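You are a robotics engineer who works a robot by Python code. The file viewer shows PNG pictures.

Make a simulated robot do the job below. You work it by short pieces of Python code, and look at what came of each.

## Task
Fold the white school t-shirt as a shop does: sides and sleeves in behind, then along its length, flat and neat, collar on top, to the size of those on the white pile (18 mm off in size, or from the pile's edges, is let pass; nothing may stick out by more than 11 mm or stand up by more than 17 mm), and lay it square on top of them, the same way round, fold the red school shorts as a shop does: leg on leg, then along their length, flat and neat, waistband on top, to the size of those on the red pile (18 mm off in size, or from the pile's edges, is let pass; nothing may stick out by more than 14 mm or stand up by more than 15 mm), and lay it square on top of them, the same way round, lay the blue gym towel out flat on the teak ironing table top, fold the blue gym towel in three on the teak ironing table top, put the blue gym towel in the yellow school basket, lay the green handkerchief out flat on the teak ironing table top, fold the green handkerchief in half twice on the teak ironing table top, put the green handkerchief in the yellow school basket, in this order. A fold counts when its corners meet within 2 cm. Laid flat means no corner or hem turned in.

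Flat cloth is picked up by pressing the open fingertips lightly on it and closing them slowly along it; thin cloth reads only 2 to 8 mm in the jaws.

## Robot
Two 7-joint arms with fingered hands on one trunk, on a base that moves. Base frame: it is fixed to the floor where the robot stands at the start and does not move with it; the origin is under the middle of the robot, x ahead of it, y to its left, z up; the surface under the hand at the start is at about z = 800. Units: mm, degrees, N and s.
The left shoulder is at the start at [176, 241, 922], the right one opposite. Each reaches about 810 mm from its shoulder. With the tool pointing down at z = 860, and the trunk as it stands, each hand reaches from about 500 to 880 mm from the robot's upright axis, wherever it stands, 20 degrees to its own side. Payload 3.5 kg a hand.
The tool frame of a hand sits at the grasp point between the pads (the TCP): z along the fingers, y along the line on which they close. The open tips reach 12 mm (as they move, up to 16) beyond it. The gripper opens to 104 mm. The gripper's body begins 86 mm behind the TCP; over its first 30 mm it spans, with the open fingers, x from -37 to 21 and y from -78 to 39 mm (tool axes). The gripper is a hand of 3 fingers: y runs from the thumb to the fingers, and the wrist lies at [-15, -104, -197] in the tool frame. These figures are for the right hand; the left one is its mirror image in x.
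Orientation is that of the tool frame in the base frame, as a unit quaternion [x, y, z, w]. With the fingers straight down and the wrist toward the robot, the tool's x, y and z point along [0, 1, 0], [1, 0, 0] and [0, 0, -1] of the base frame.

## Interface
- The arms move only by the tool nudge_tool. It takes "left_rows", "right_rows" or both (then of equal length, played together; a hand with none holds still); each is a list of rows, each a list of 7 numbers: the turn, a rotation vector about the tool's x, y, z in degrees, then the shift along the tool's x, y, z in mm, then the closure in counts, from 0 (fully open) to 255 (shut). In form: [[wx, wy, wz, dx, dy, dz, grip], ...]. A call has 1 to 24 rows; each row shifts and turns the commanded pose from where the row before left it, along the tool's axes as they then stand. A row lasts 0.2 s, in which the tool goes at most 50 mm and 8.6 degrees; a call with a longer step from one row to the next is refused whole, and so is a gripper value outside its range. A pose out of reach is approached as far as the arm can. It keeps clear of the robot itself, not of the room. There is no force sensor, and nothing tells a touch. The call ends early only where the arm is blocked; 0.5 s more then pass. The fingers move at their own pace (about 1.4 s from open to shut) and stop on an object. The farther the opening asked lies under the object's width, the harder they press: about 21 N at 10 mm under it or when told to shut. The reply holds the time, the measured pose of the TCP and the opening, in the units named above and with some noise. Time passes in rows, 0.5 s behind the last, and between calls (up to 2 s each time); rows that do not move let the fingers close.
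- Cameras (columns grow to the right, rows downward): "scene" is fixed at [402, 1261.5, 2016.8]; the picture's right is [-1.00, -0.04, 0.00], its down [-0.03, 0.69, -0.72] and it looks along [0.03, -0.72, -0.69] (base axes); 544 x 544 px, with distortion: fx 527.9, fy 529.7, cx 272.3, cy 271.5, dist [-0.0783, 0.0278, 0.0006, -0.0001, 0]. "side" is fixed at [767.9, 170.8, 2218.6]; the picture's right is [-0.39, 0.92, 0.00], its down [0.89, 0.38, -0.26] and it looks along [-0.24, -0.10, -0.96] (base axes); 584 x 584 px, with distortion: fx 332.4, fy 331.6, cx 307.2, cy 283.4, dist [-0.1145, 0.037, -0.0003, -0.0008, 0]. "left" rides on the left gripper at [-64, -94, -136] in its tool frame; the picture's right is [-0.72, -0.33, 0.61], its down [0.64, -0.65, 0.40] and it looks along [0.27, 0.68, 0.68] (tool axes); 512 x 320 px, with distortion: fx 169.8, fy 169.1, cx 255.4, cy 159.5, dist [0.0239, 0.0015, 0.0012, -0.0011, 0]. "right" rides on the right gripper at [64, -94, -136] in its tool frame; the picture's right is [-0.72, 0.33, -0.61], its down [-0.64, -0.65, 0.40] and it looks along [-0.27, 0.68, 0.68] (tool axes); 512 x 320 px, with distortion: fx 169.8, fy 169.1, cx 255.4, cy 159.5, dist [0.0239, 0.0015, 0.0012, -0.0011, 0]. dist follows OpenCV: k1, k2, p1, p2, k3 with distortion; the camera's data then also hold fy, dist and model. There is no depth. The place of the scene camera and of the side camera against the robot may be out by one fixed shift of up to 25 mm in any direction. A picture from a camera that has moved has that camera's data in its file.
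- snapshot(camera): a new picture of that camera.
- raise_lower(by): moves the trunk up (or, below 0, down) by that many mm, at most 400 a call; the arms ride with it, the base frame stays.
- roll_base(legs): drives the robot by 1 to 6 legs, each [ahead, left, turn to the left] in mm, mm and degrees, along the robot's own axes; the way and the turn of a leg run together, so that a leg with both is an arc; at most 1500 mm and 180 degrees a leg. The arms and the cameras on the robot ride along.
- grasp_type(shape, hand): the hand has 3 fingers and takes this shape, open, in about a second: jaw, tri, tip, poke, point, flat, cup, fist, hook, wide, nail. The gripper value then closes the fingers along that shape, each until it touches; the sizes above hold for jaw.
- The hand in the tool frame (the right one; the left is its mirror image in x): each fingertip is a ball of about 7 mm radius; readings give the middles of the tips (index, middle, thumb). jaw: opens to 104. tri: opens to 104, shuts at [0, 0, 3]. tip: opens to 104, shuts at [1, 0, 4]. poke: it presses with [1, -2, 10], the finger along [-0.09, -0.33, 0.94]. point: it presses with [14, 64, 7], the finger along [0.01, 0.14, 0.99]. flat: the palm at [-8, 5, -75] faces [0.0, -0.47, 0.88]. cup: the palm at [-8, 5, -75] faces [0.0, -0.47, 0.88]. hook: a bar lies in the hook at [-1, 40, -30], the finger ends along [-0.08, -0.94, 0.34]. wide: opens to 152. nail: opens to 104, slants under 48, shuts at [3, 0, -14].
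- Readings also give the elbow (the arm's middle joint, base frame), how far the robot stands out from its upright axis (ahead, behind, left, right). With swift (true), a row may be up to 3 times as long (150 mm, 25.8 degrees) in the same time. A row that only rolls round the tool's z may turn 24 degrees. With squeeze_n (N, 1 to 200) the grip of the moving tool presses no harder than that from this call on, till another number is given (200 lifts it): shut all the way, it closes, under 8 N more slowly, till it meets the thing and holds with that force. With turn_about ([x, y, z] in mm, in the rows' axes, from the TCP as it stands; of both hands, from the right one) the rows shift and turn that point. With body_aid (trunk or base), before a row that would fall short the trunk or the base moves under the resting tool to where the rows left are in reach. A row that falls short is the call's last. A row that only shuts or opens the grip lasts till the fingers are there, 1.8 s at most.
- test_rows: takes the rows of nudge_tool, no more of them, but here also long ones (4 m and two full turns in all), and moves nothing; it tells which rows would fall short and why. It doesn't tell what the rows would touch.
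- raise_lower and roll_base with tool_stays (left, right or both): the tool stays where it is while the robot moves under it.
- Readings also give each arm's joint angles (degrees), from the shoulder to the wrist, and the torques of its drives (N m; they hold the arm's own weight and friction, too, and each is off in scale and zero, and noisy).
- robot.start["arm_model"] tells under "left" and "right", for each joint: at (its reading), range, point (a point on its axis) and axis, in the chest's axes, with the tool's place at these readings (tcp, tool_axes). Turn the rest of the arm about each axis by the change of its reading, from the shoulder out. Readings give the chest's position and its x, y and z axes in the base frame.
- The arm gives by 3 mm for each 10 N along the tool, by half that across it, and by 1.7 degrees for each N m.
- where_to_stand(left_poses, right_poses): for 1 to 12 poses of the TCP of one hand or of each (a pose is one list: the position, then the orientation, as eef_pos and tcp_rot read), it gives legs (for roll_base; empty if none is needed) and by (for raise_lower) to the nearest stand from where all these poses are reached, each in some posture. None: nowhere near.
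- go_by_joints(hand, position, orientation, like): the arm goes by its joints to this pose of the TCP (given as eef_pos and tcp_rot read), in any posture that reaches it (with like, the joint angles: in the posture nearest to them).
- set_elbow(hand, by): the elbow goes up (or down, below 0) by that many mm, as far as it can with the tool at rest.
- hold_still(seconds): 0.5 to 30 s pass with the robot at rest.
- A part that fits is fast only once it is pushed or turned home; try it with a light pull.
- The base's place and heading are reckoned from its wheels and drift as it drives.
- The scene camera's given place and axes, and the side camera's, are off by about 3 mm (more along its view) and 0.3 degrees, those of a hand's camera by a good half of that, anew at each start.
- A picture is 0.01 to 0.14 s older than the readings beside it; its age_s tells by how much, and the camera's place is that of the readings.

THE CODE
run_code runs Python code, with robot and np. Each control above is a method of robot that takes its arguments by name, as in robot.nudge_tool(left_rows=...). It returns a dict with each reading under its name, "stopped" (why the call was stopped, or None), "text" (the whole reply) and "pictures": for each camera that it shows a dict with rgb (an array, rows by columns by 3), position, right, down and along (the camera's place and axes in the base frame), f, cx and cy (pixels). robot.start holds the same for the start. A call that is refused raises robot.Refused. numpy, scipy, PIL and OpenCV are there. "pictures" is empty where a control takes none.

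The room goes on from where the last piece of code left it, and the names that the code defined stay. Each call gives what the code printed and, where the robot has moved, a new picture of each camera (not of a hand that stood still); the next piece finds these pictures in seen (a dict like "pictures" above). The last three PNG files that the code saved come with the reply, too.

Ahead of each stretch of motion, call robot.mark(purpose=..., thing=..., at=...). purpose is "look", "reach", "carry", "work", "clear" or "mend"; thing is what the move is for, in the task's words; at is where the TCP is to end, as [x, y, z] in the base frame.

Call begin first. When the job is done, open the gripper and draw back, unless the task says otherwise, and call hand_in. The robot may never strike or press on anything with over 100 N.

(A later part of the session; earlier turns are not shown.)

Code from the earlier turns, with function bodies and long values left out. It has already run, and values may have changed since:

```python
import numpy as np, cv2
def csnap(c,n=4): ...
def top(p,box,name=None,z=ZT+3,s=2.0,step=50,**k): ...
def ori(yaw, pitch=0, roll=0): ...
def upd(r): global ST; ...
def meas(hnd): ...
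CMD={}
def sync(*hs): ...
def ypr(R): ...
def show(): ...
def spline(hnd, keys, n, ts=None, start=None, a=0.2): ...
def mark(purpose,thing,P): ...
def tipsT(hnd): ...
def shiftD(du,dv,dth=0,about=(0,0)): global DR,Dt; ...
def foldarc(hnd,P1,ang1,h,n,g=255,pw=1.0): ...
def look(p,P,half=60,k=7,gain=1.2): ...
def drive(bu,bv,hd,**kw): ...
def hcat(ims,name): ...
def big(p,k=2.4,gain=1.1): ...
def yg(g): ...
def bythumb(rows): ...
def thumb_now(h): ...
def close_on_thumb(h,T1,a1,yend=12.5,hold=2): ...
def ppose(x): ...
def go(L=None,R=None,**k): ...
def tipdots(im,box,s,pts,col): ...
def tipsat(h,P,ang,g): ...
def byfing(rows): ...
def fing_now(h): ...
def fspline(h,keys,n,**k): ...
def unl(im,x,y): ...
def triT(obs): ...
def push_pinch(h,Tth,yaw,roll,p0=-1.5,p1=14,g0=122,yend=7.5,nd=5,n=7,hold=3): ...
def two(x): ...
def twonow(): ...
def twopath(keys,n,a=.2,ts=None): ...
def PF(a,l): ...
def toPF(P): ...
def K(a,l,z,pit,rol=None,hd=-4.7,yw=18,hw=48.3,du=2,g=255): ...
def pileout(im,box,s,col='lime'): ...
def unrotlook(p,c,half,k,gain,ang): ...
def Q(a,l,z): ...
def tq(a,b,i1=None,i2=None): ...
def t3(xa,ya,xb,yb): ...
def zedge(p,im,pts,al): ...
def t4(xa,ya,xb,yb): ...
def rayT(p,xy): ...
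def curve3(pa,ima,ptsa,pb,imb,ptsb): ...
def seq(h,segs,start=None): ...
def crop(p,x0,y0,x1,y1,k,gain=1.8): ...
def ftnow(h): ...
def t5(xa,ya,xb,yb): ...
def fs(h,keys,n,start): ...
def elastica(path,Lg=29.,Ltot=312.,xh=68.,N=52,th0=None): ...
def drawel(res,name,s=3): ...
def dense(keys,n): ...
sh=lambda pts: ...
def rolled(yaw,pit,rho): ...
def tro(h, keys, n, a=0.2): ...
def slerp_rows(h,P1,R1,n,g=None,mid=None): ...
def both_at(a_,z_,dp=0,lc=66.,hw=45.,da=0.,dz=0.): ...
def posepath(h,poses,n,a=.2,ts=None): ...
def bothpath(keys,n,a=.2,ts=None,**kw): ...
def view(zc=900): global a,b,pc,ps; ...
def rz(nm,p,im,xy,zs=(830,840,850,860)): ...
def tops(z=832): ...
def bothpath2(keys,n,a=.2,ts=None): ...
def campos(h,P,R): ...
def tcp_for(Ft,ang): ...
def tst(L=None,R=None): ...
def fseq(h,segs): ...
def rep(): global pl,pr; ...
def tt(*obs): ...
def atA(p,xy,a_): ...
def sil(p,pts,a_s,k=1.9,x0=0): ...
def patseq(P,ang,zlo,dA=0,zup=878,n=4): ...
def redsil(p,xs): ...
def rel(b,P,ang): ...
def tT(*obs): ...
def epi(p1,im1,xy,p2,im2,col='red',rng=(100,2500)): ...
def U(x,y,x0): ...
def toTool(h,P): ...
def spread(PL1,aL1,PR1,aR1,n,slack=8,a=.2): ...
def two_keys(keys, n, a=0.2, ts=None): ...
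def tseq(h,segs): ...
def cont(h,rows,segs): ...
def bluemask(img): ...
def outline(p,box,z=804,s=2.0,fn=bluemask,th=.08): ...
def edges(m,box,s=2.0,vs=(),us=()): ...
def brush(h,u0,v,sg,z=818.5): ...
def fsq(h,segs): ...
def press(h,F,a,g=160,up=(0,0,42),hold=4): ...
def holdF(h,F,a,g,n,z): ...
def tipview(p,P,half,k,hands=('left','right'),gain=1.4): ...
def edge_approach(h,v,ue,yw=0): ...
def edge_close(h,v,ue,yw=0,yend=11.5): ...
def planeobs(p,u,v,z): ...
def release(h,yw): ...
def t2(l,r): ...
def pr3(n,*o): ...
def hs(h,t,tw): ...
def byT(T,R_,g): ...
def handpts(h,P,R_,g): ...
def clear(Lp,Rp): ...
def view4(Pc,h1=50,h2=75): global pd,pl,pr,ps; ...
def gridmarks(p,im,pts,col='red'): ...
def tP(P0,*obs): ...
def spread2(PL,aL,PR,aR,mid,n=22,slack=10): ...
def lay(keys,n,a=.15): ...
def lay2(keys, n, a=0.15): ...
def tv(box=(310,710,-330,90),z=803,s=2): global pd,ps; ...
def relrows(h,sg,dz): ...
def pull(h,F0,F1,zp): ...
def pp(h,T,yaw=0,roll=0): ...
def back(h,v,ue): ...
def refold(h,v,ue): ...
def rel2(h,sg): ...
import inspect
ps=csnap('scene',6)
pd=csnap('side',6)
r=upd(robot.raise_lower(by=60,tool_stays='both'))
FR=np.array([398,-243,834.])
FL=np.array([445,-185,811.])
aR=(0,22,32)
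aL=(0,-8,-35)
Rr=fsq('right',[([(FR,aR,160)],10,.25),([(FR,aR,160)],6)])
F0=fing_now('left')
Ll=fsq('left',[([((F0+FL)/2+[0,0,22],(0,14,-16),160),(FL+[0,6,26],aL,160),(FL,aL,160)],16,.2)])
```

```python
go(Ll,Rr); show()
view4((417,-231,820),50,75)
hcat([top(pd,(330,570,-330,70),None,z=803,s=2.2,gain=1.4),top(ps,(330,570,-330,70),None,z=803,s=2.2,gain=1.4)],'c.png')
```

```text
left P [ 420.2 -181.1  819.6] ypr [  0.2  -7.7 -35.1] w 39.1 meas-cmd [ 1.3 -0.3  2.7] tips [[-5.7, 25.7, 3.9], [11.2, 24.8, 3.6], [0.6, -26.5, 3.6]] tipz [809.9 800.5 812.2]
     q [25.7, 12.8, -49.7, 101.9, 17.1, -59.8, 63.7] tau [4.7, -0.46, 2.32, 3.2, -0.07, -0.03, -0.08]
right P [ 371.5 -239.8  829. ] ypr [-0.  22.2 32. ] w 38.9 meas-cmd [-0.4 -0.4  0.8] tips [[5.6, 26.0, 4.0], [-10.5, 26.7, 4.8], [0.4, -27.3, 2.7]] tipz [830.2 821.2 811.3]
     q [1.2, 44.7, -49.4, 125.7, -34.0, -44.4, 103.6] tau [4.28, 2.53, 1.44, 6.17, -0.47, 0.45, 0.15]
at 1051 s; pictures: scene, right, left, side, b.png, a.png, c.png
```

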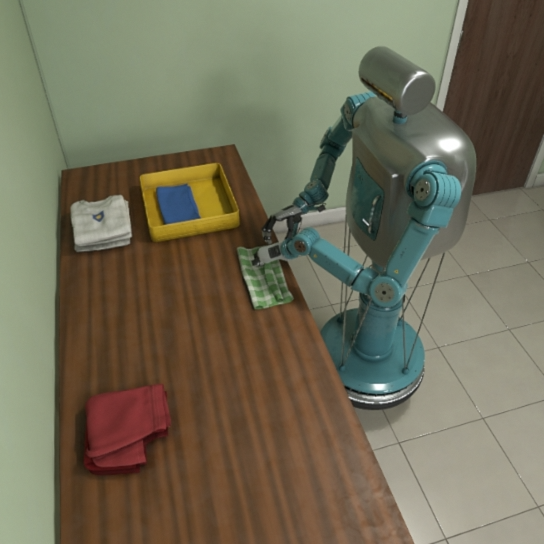

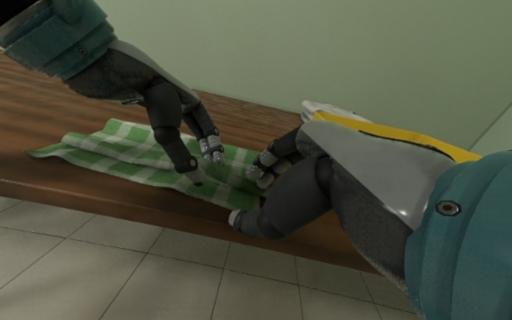

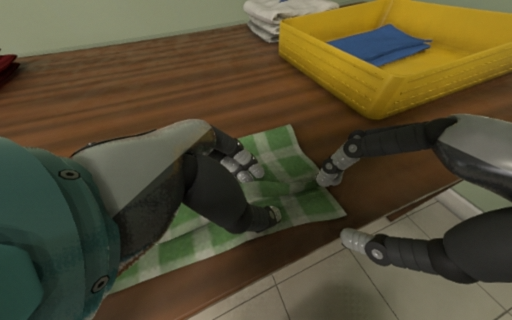

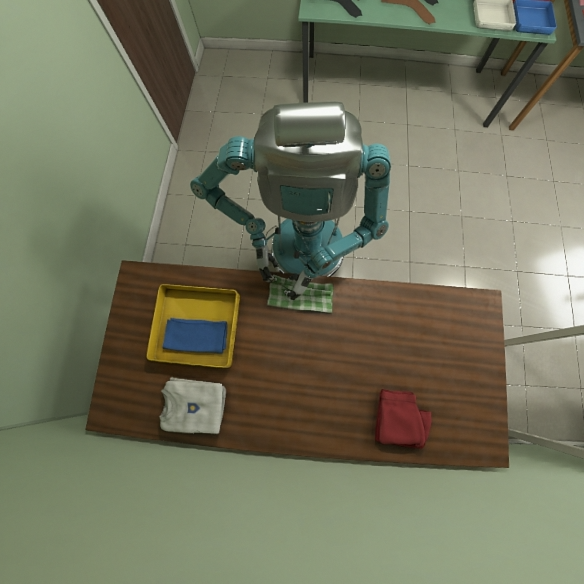

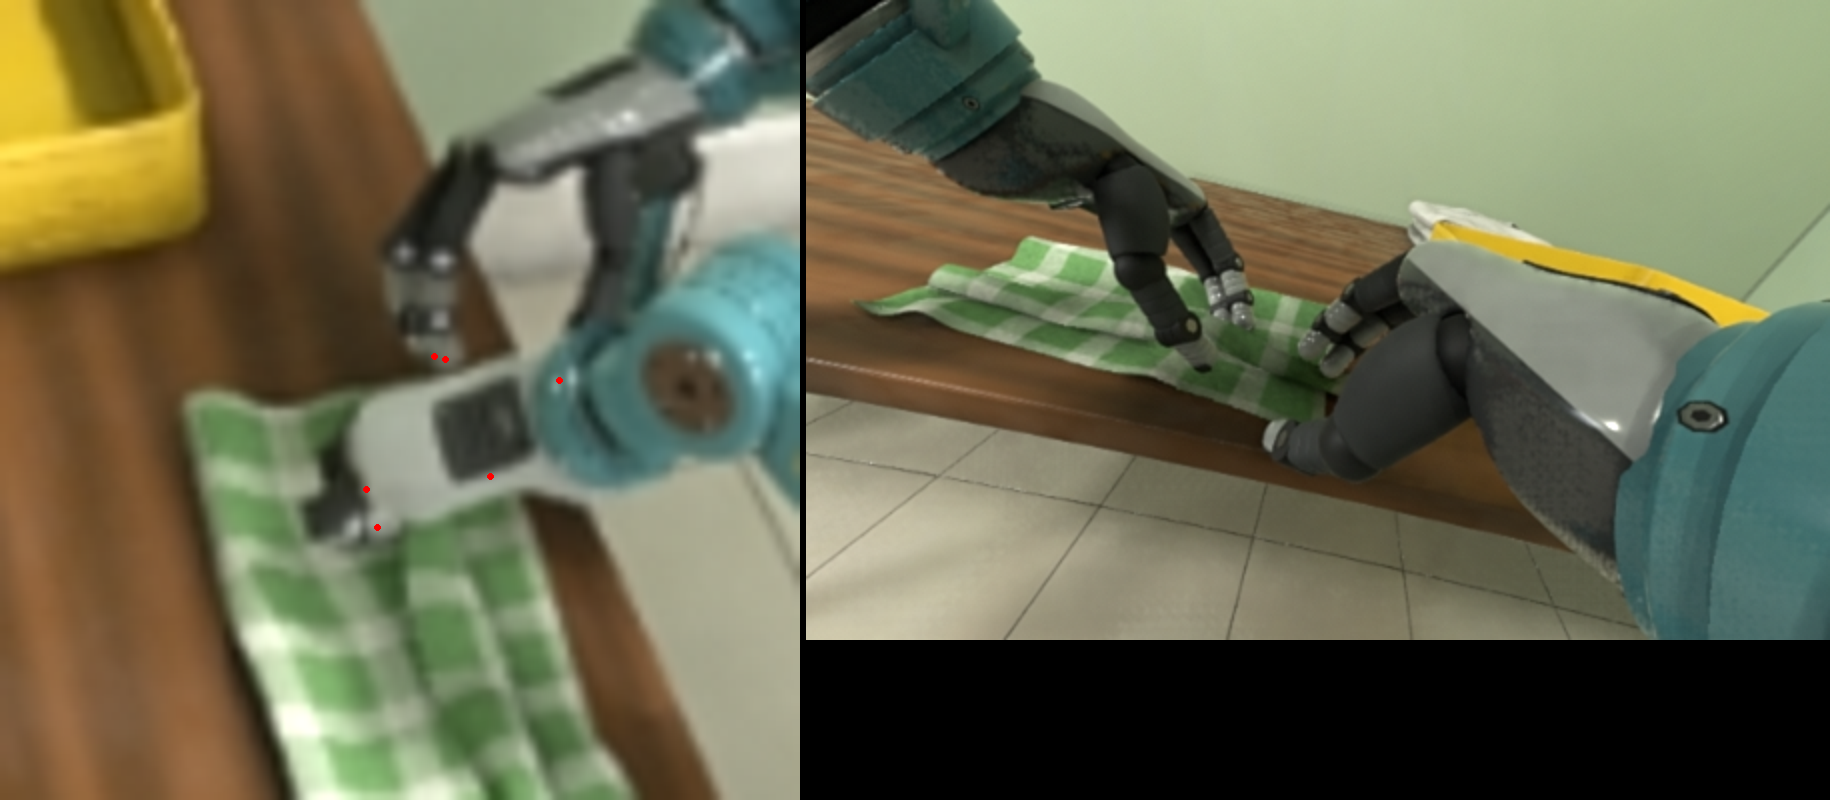

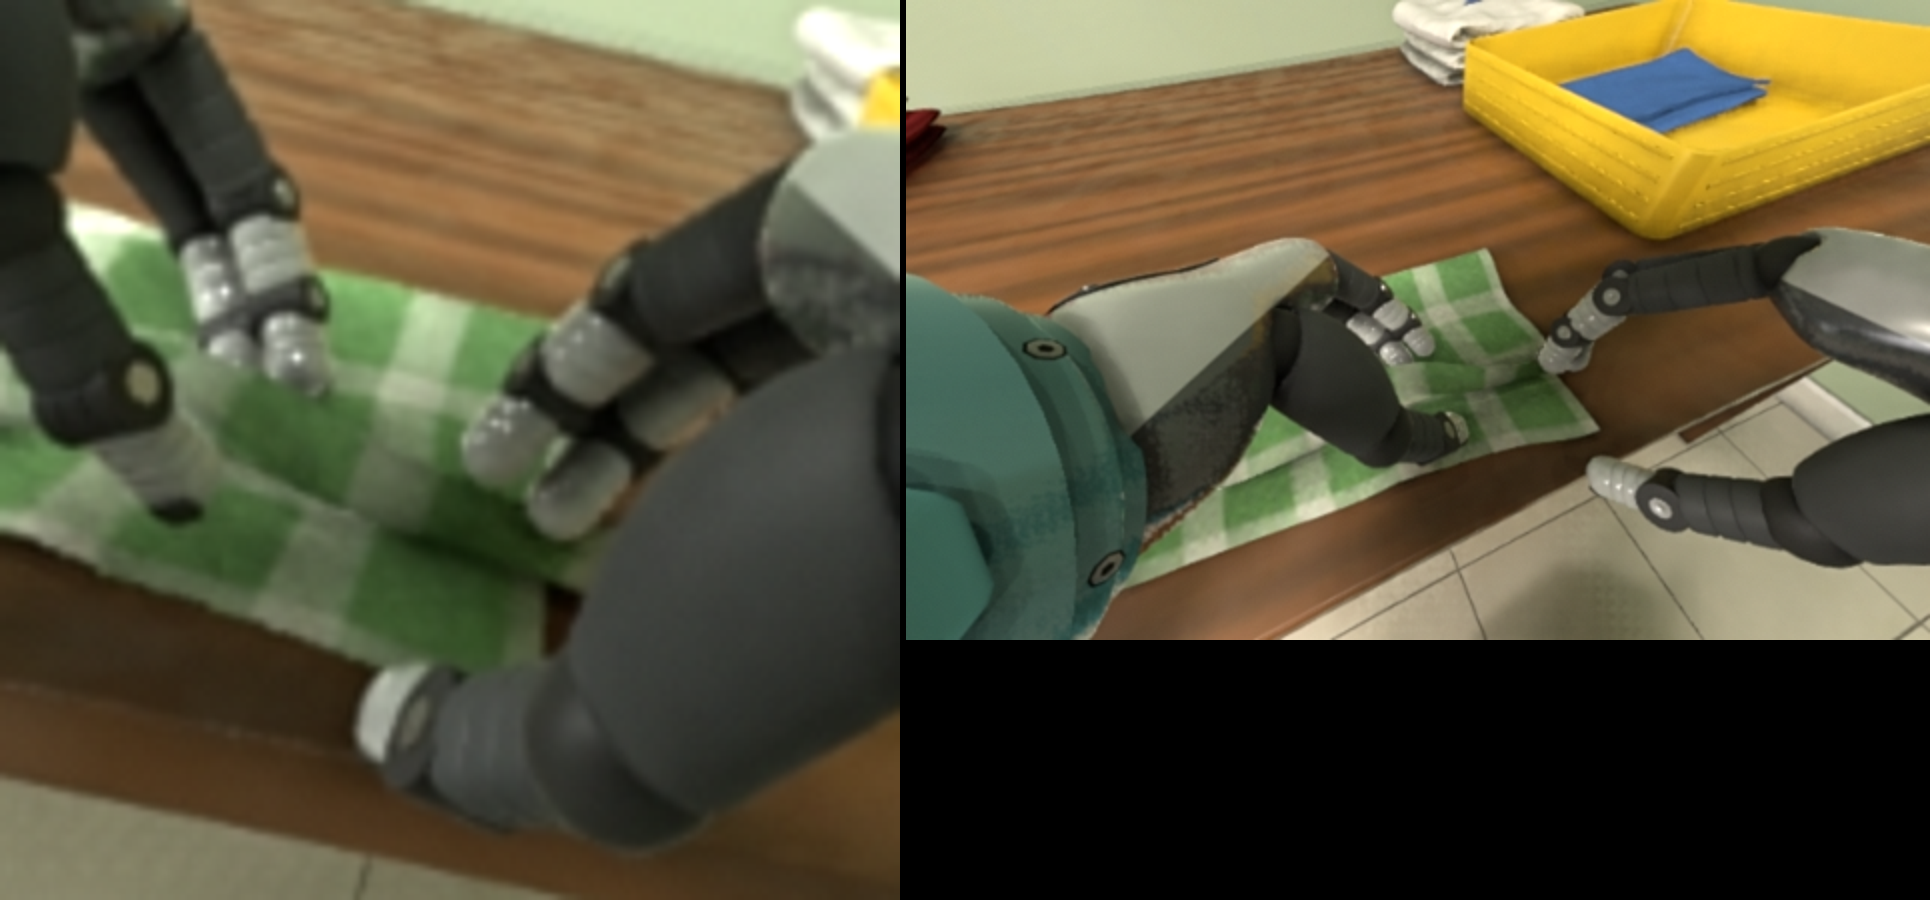

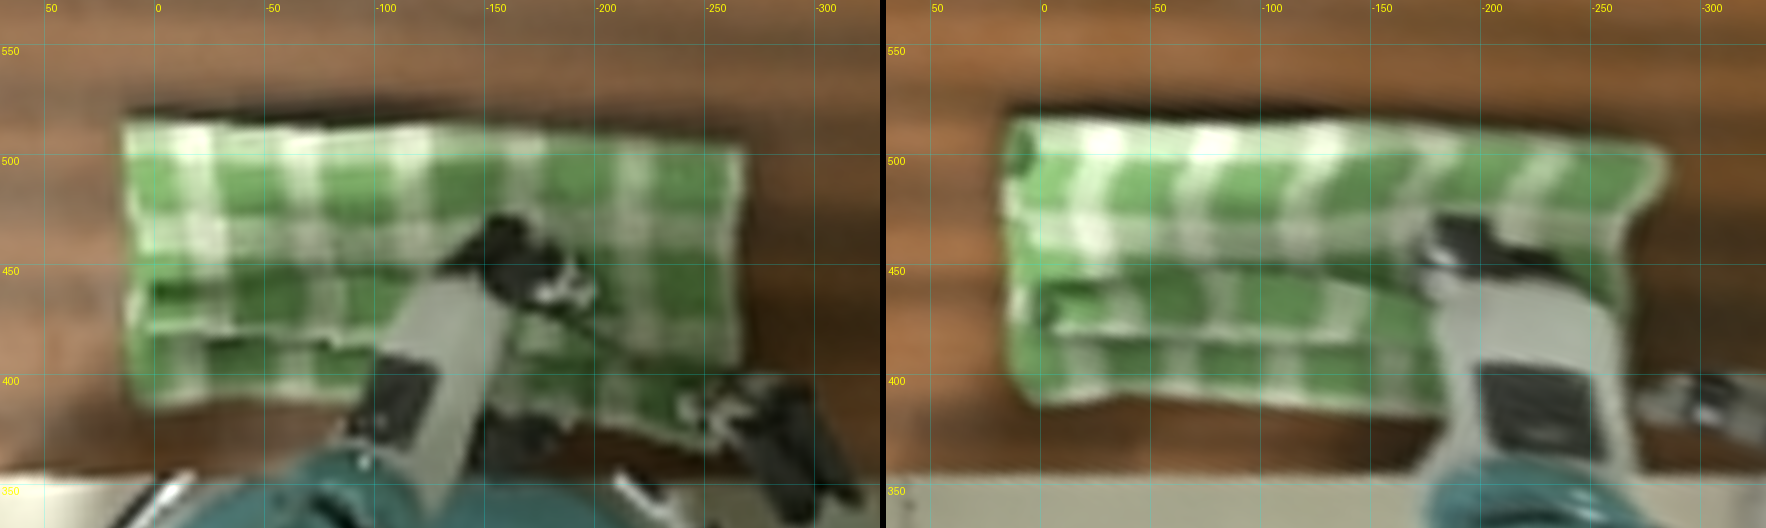

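```python
pl=csnap('left',10); pr=csnap('right',10)
hcat([crop(pl,250,130,370,250,8,1.7),crop(pr,190,120,310,240,8,2.2)],'a.png')
hcat([crop(pr,10,100,200,210,9,1.6)],'b.png')
```

```text
at 1051 s; pictures: a.png, b.png
```

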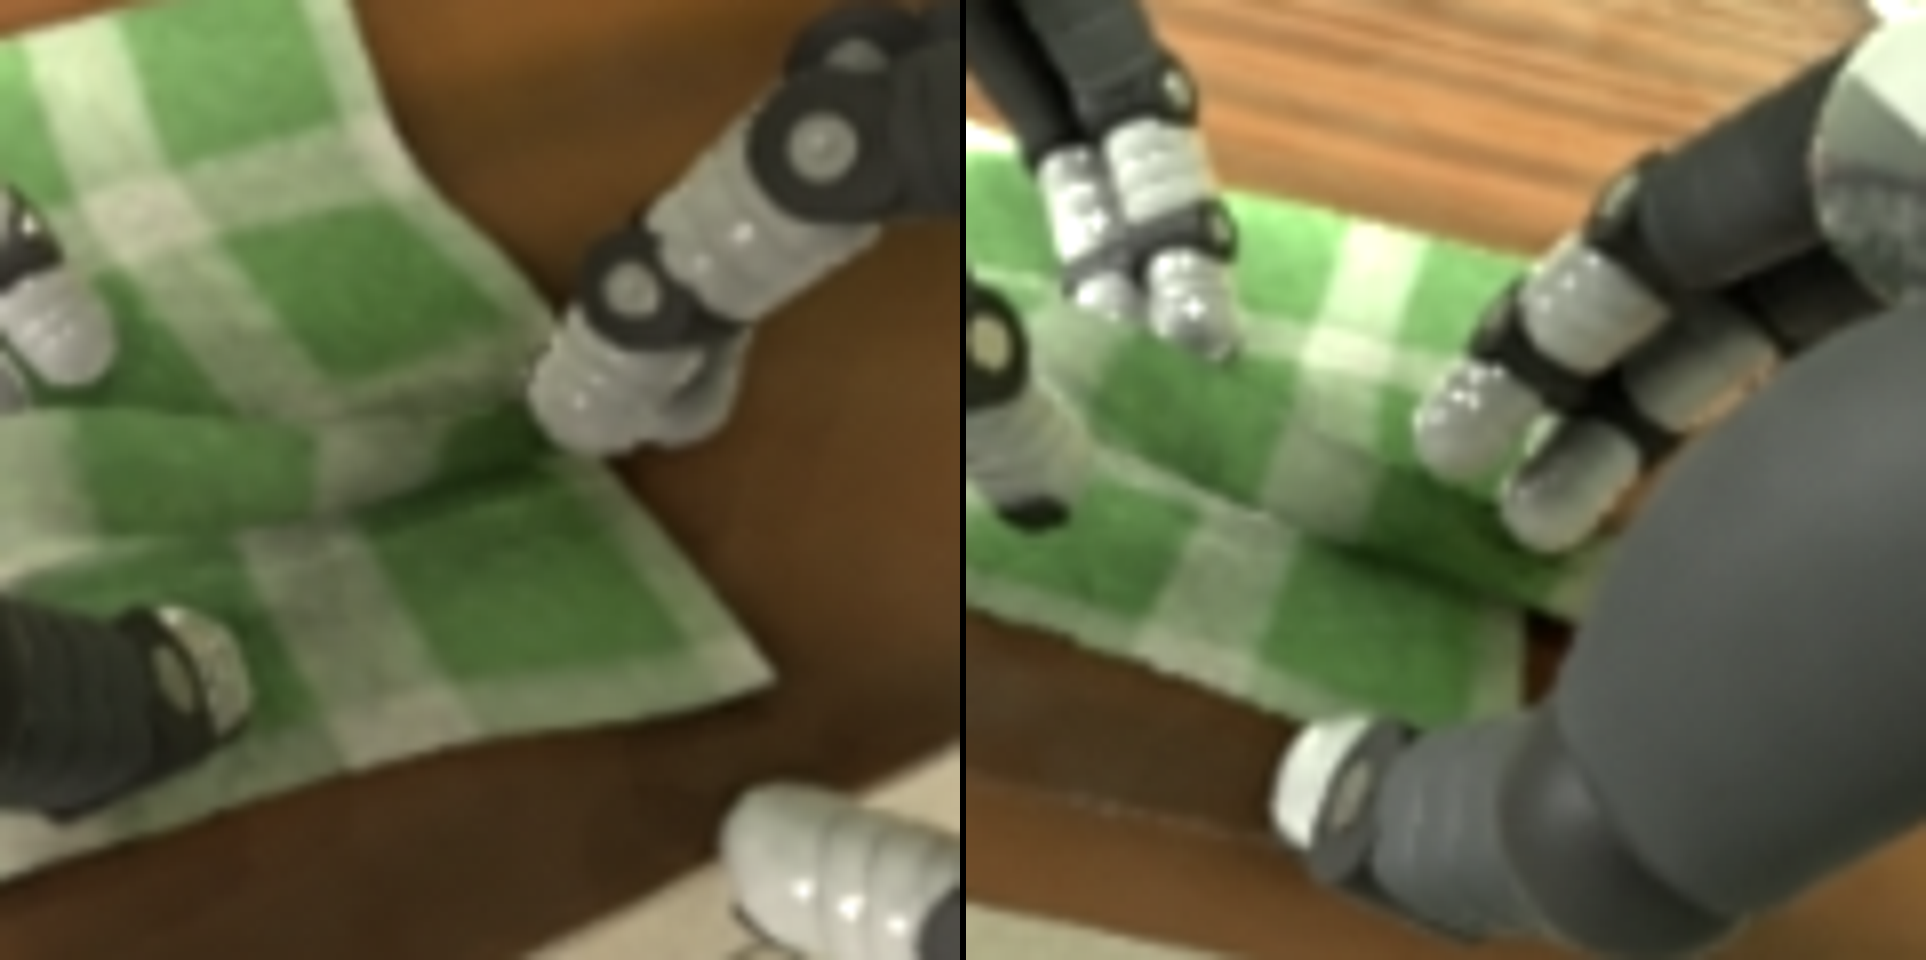

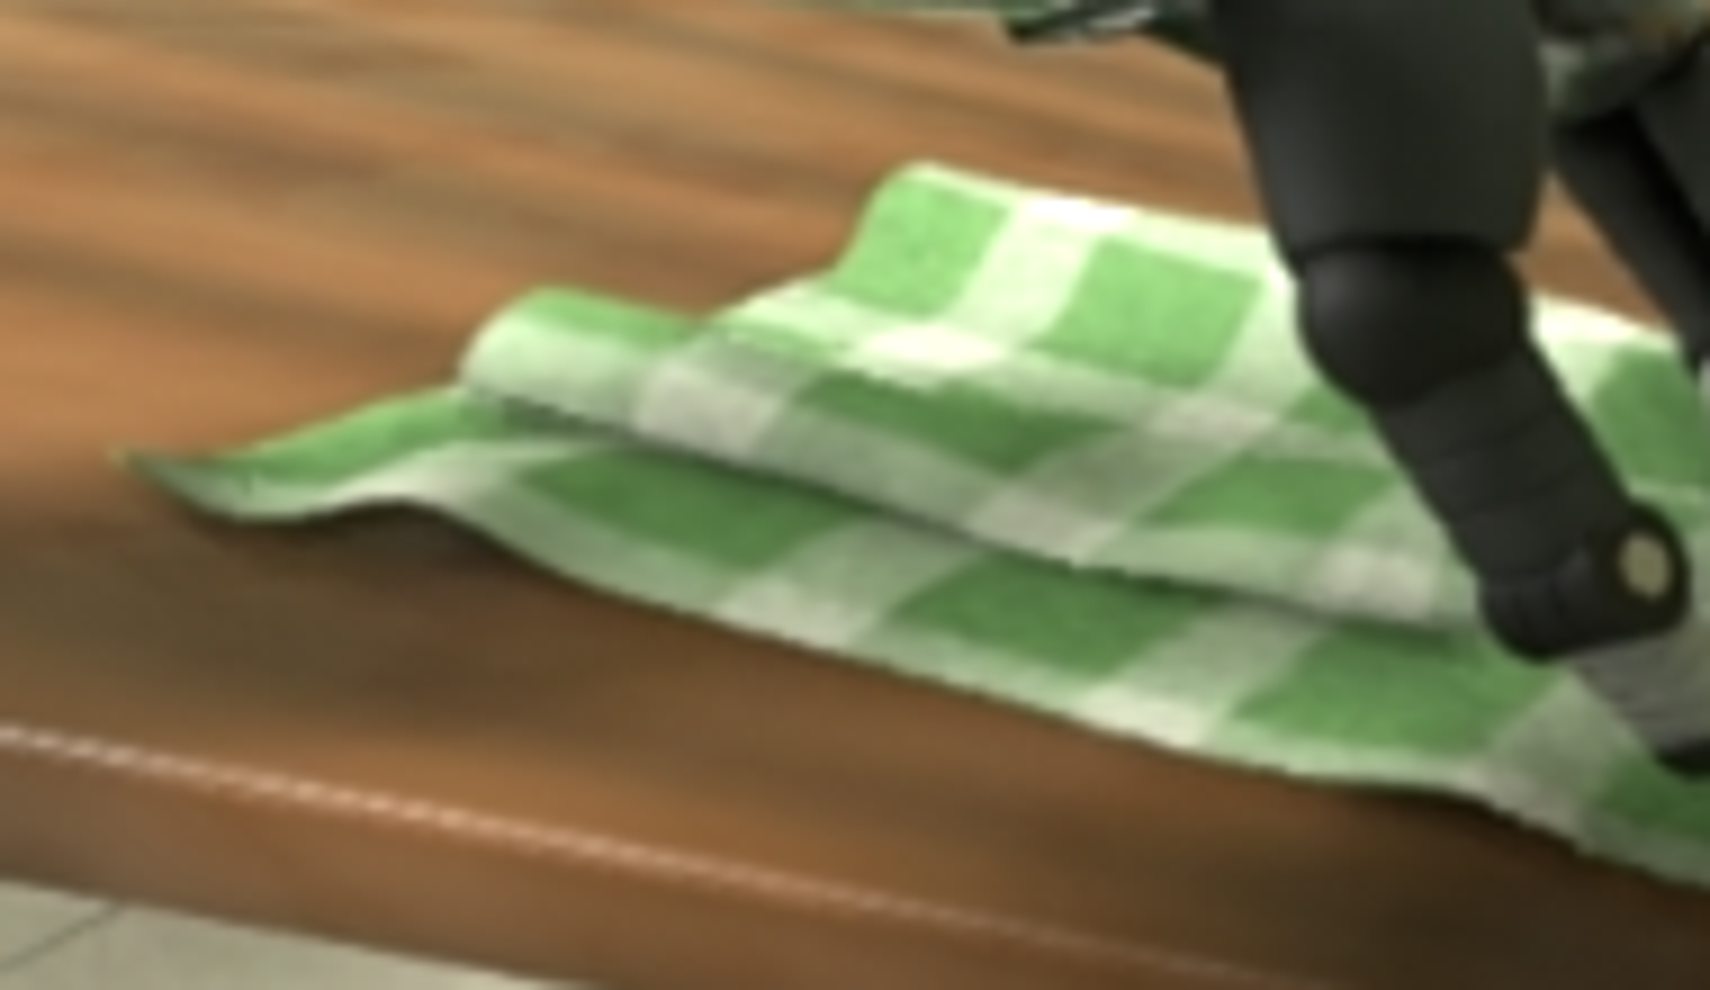

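```python
mark('mend','green handkerchief',(352,-248,812))
Rr=fsq('right',[([((386,-246,831),(0,22,30),160),((374,-249,817),(0,22,28),160)],6,.25)])
print(tst(None,Rr))
go(None,Rr); show()
pl=csnap('left',8); pr=csnap('right',8)
hcat([crop(pl,250,130,370,250,8,1.7),crop(pr,170,100,290,220,8,2.2)],'a.png')
tv((330,570,-330,70),803,2.2)
```

```text
every row is in reach
left P [ 419.8 -180.1  820.5] ypr [ -0.   -7.3 -35.2] w 38.7 meas-cmd [0.8 0.8 3.6] tips [[-5.7, 25.7, 3.9], [10.7, 25.8, 4.4], [-0.4, -27.9, 3.4]] tipz [811.  801.1 813.9]
     q [25.7, 12.9, -49.7, 102.1, 17.0, -59.8, 63.8] tau [4.54, 0.0, 1.89, 2.2, -0.15, -0.22, -0.01]
right P [ 346.3 -244.9  809.5] ypr [-0.2 21.9 28. ] w 38.9 meas-cmd [-1.5  0.9 -1.5] tips [[5.6, 26.0, 4.0], [-10.5, 26.7, 4.8], [0.4, -27.3, 2.7]] tipz [810.4 802.4 791.5]
     q [-2.9, 44.6, -50.1, 125.9, -39.0, -46.2, 102.6] tau [4.17, 2.36, 0.99, 6.17, -0.45, 0.45, 0.13]
at 1053 s; pictures: scene, right, side, a.png, b.png
```

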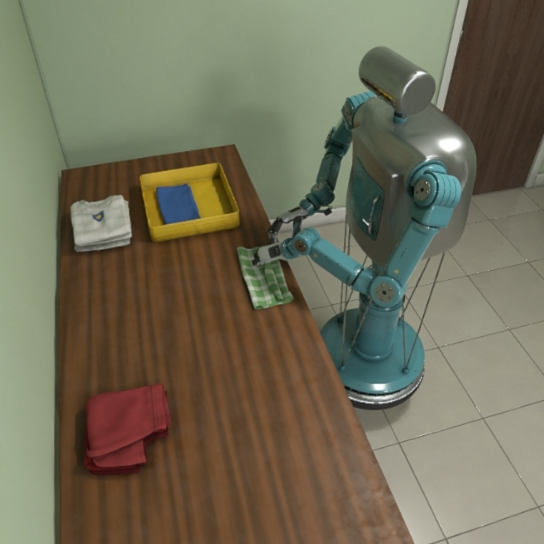

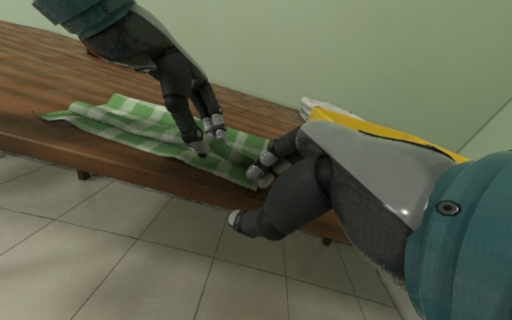

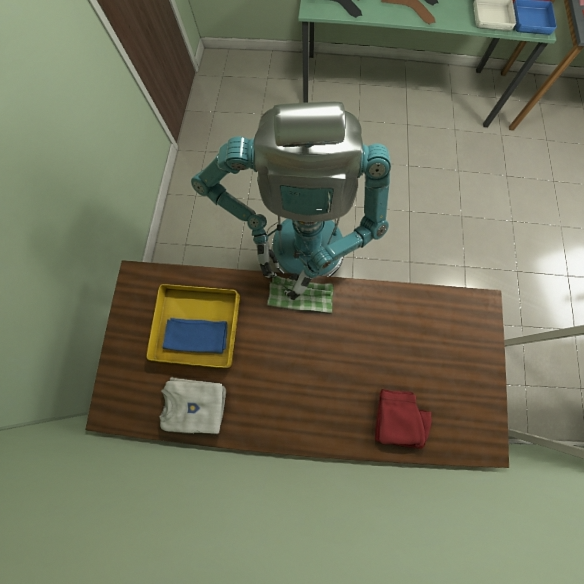

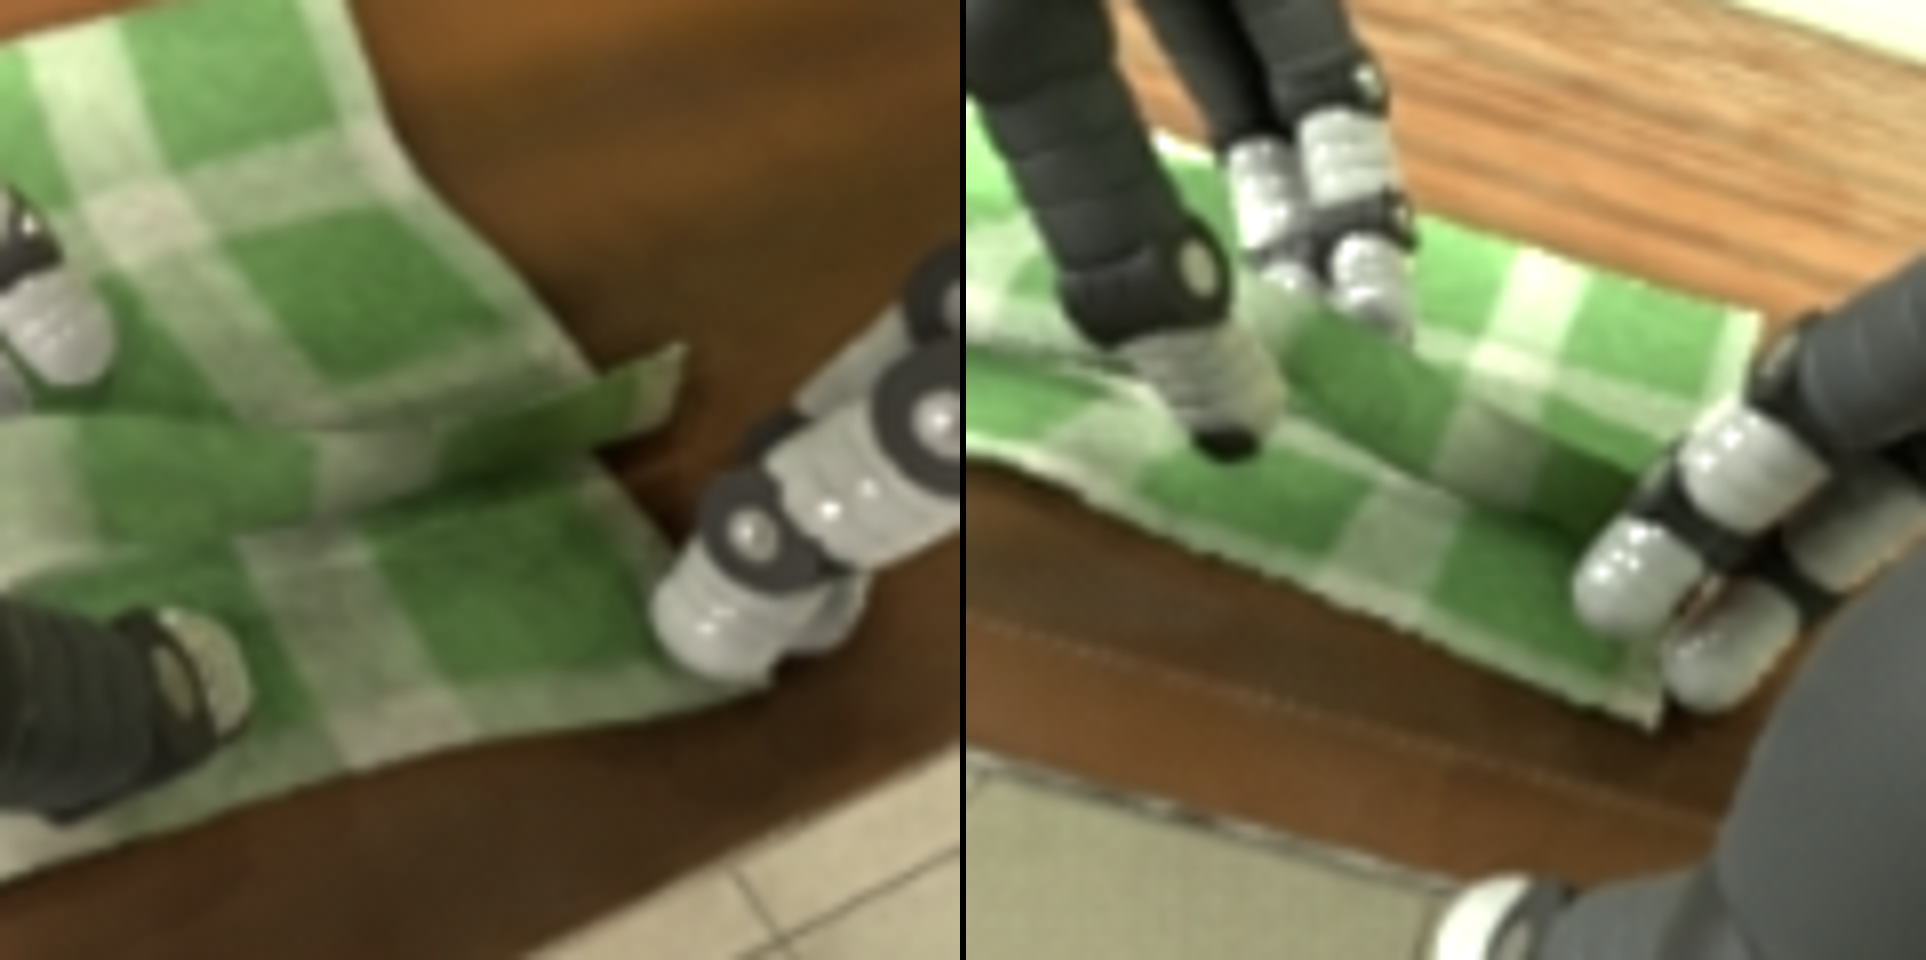

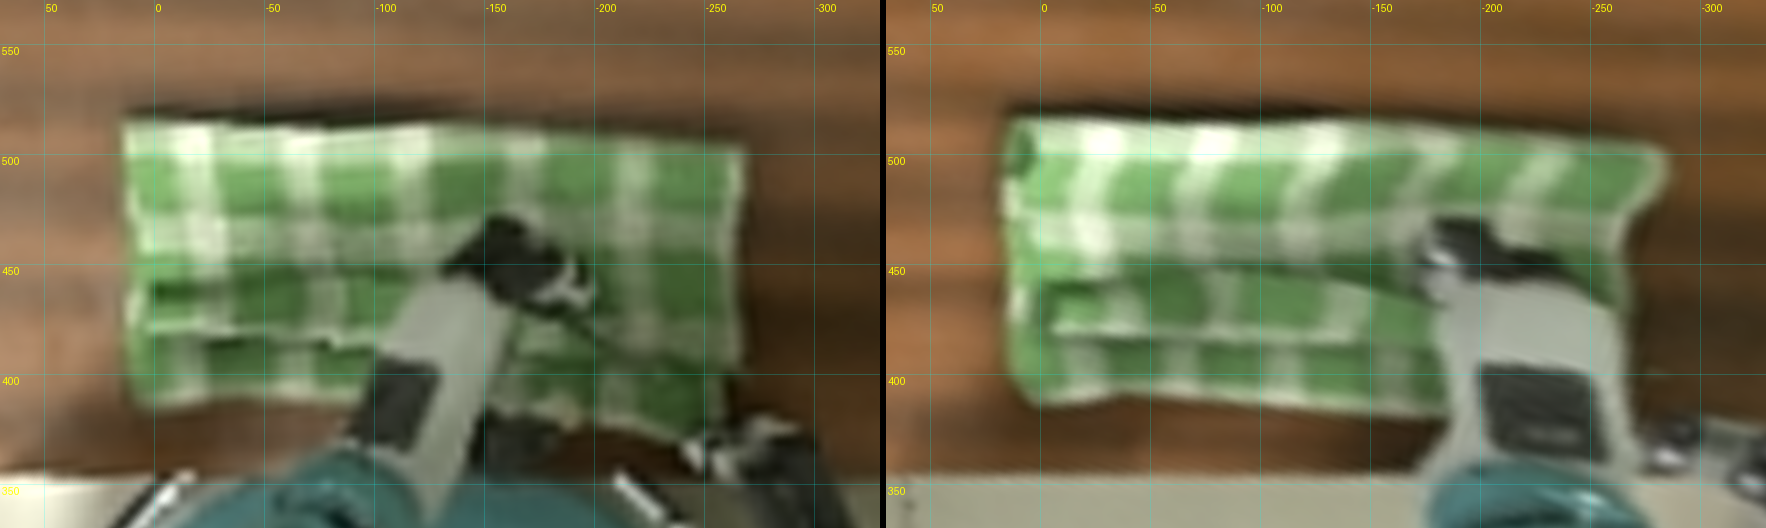

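```python
Lp=(CMD['left'][0],CMD['left'][1],160)
for ro in (12,18,24,30):
  for yw in (0,-10,10):
    a=(yw,-8,ro); zb=810.6+11*np.sin(np.radians(ro))
    Rr=fsq('right',[([((390,-250,848),(yw*.3,10,max(ro,26)),160),((426,-246,848),(yw,-5,ro),160),((431,-243,zb+2),a,160)],11,.2),([((410,-243,zb),a,160),((392,-243,zb-1),a,160)],7,.2)])
    print(ro,yw,min(clear(Lp,b_)[0] for b_ in Rr),tst(None,Rr))
```

```text
12 0 22 every row is in reach
12 -10 4 every row is in reach
12 10 33 every row is in reach
18 0 33 every row is in reach
18 -10 22 every row is in reach
18 10 33 every row is in reach
24 0 33 every row is in reach
24 -10 33 every row is in reach
24 10 34 every row is in reach
30 0 34 every row is in reach
30 -10 34 every row is in reach
30 10 34 every row is in reach
at 1053 s; pictures: scene, side
```

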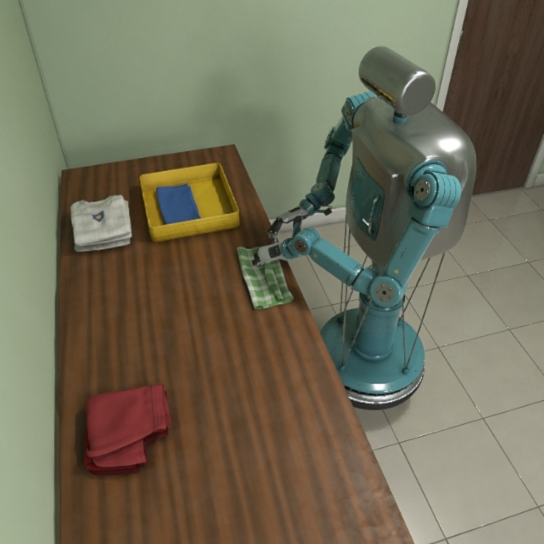

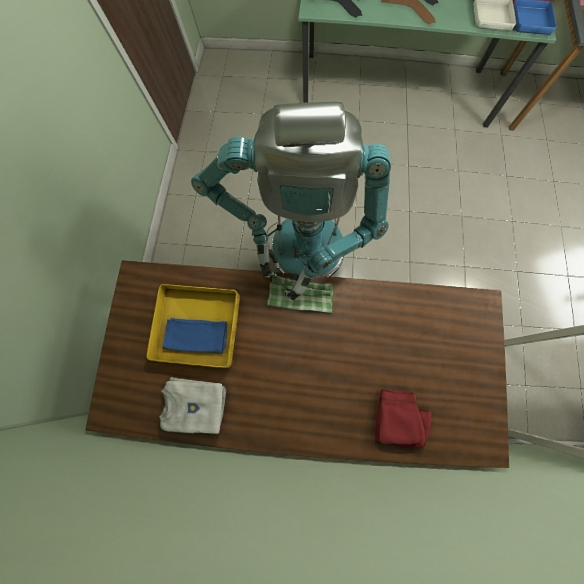

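```python
ro,yw=12,10; a=(yw,-8,ro); zb=810.6+11*np.sin(np.radians(ro))
Rr=fsq('right',[([((386,-250,848),(yw*.3,10,26),160),((426,-246,848),(yw,-5,ro+3),160),((431,-243,zb+2),a,160)],11,.2),([((410,-243,zb),a,160),((392,-243,zb-1),a,160)],7,.2)])
mark('mend','green handkerchief',Rr[-1][0])
go(None,Rr); show()
pl=csnap('left',8); pr=csnap('right',8)
hcat([crop(pl,250,130,370,250,8,1.7),crop(pr,150,100,310,260,6,1.8)],'a.png')
tv((330,570,-330,70),803,2.2)
```

```text
left P [ 419.7 -180.5  820.6] ypr [  0.1  -7.4 -35.1] w 39.4 meas-cmd [0.7 0.4 3.7] tips [[-5.7, 25.7, 3.9], [10.8, 26.7, 3.4], [-0.4, -27.9, 3.4]] tipz [811.  801.8 814. ]
     q [25.7, 12.8, -49.7, 102.2, 16.9, -59.9, 63.8] tau [5.08, -0.67, 2.26, 2.37, -0.15, -0.08, -0.06]
right P [ 367.3 -249.2  819.4] ypr [ 9.8 -8.  12.2] w 38.9 meas-cmd [ 0.6 -0.2  0.5] tips [[5.6, 26.0, 4.0], [-10.5, 26.7, 4.8], [0.4, -27.3, 2.7]] tipz [806.2 801.9 813.6]
     q [37.3, 48.0, -64.7, 124.2, 28.0, -66.4, 63.5] tau [10.85, 1.92, 2.71, 4.39, -0.28, 0.42, 0.08]
at 1057 s; pictures: scene, right, side, a.png, b.png
```

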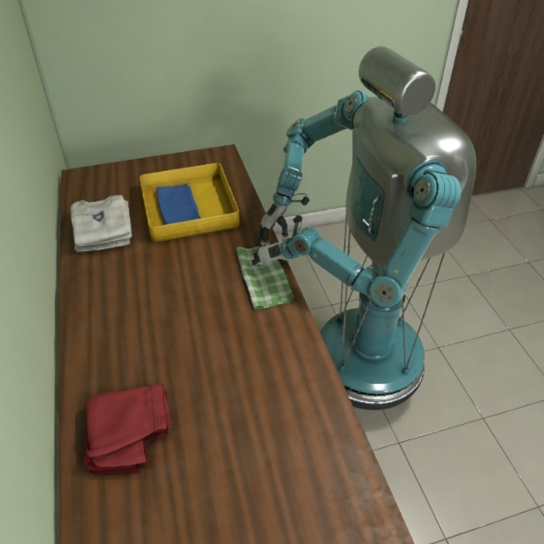

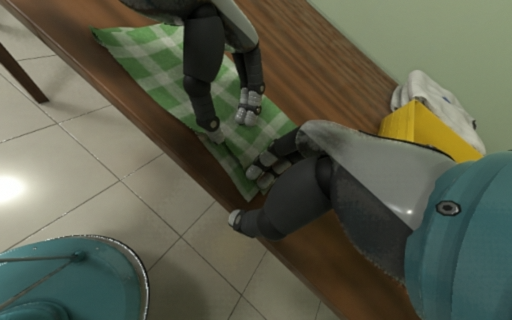

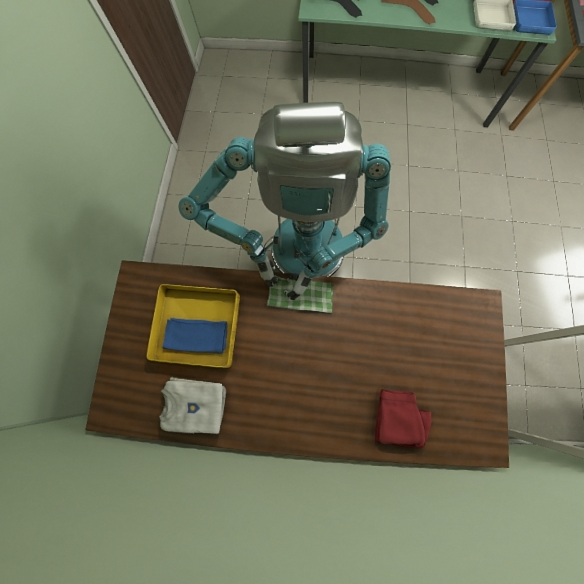

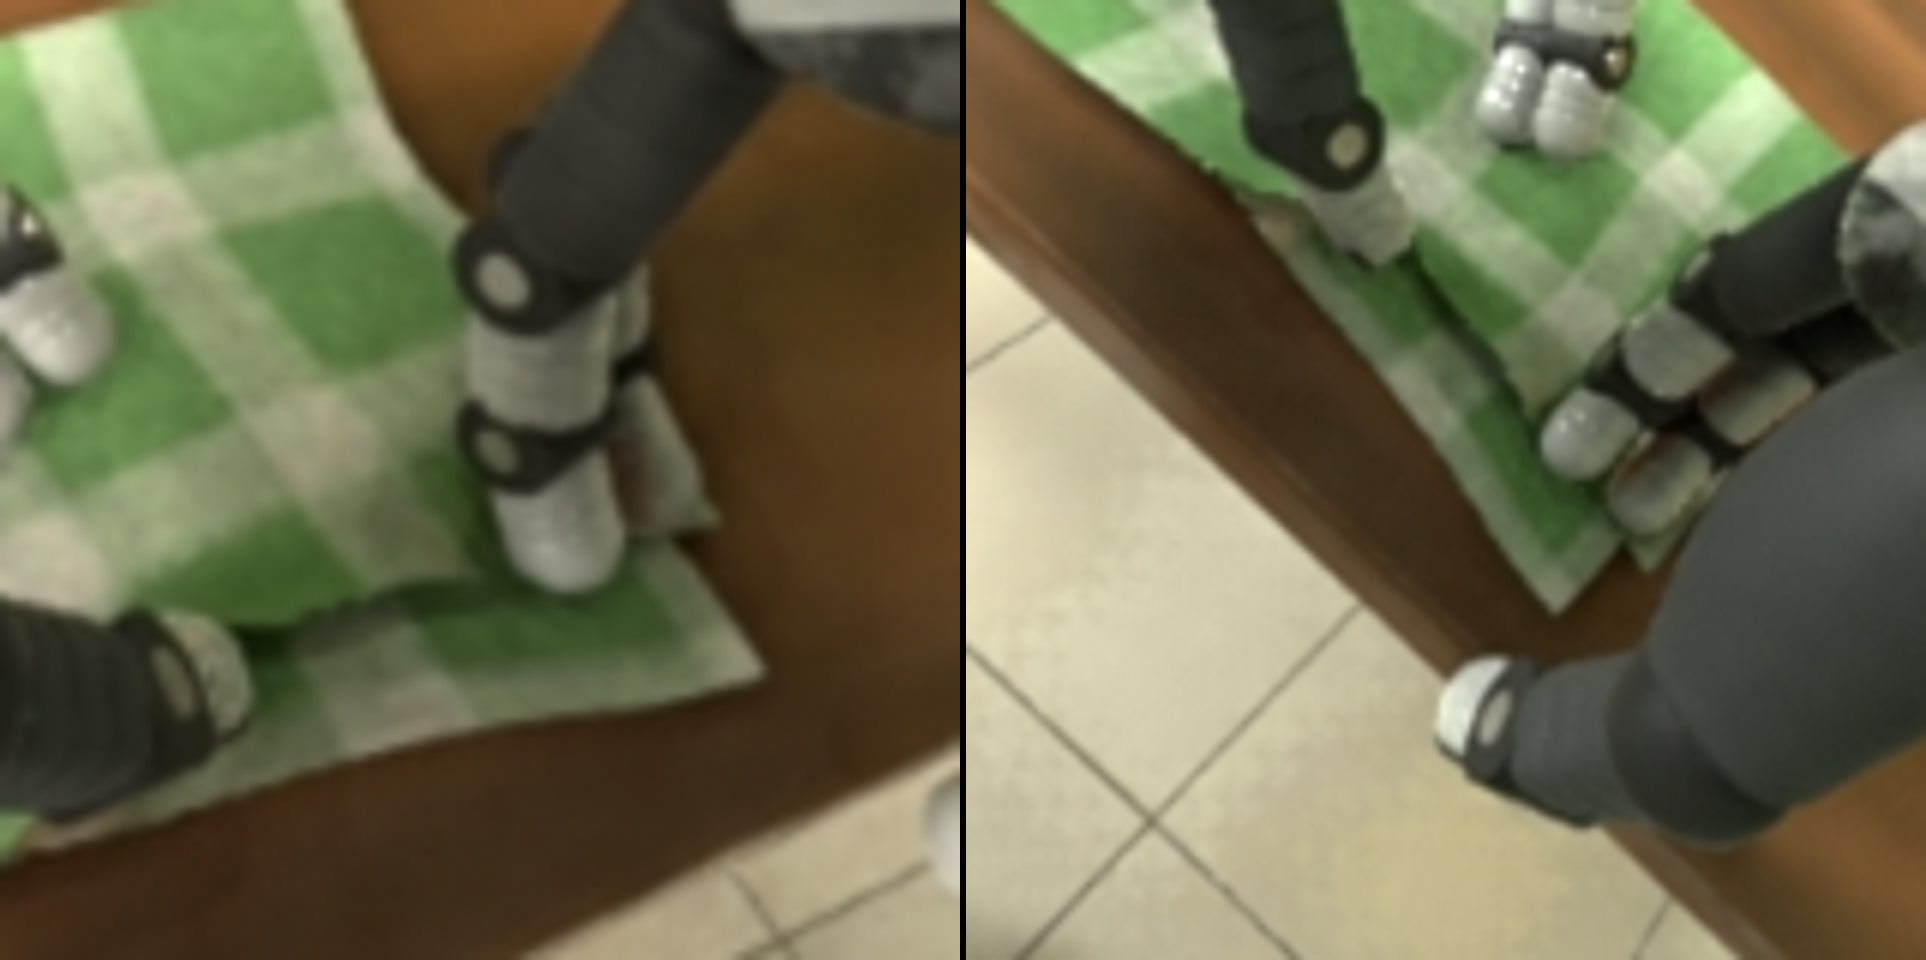

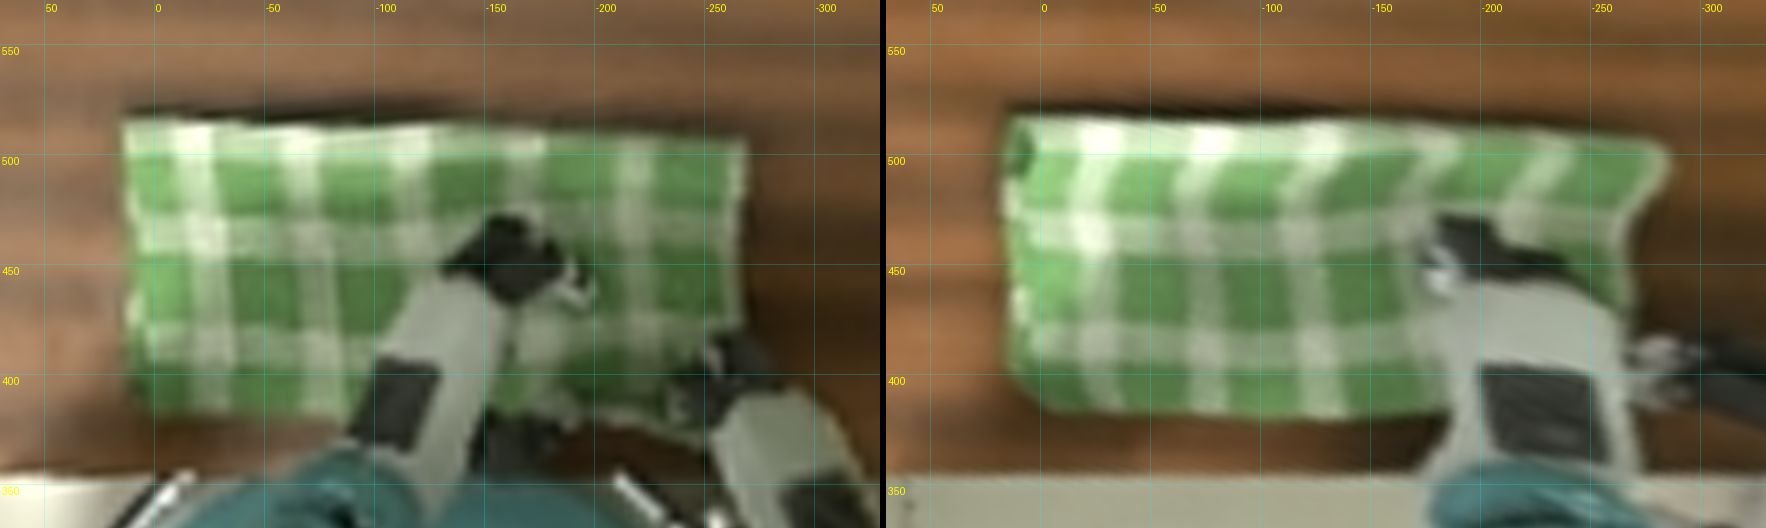

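```python
iL=crop(pl,250,130,370,250,8,1.7); iR=crop(pr,150,100,310,260,6,1.8)
print('bottom', tP((372,-250,803),(pl,iL,766,676),(pr,iR,1557-966,612)))
print('top', tP((388,-260,803),(pl,iL,718,525),(pr,iR,1646-966,573)))
hcat([crop(pr,80,0,220,130,8,1.5), look(ps,(400,5,803),32,14,1.3)],'a.png')
```

```text
bottom (array([ 369.2, -255.8,  797.6]), np.float64(0.1))
top (array([ 388.9, -265.6,  796.6]), np.float64(0.1))
(picture shrunk)
at 1057 s; pictures: a.png
```

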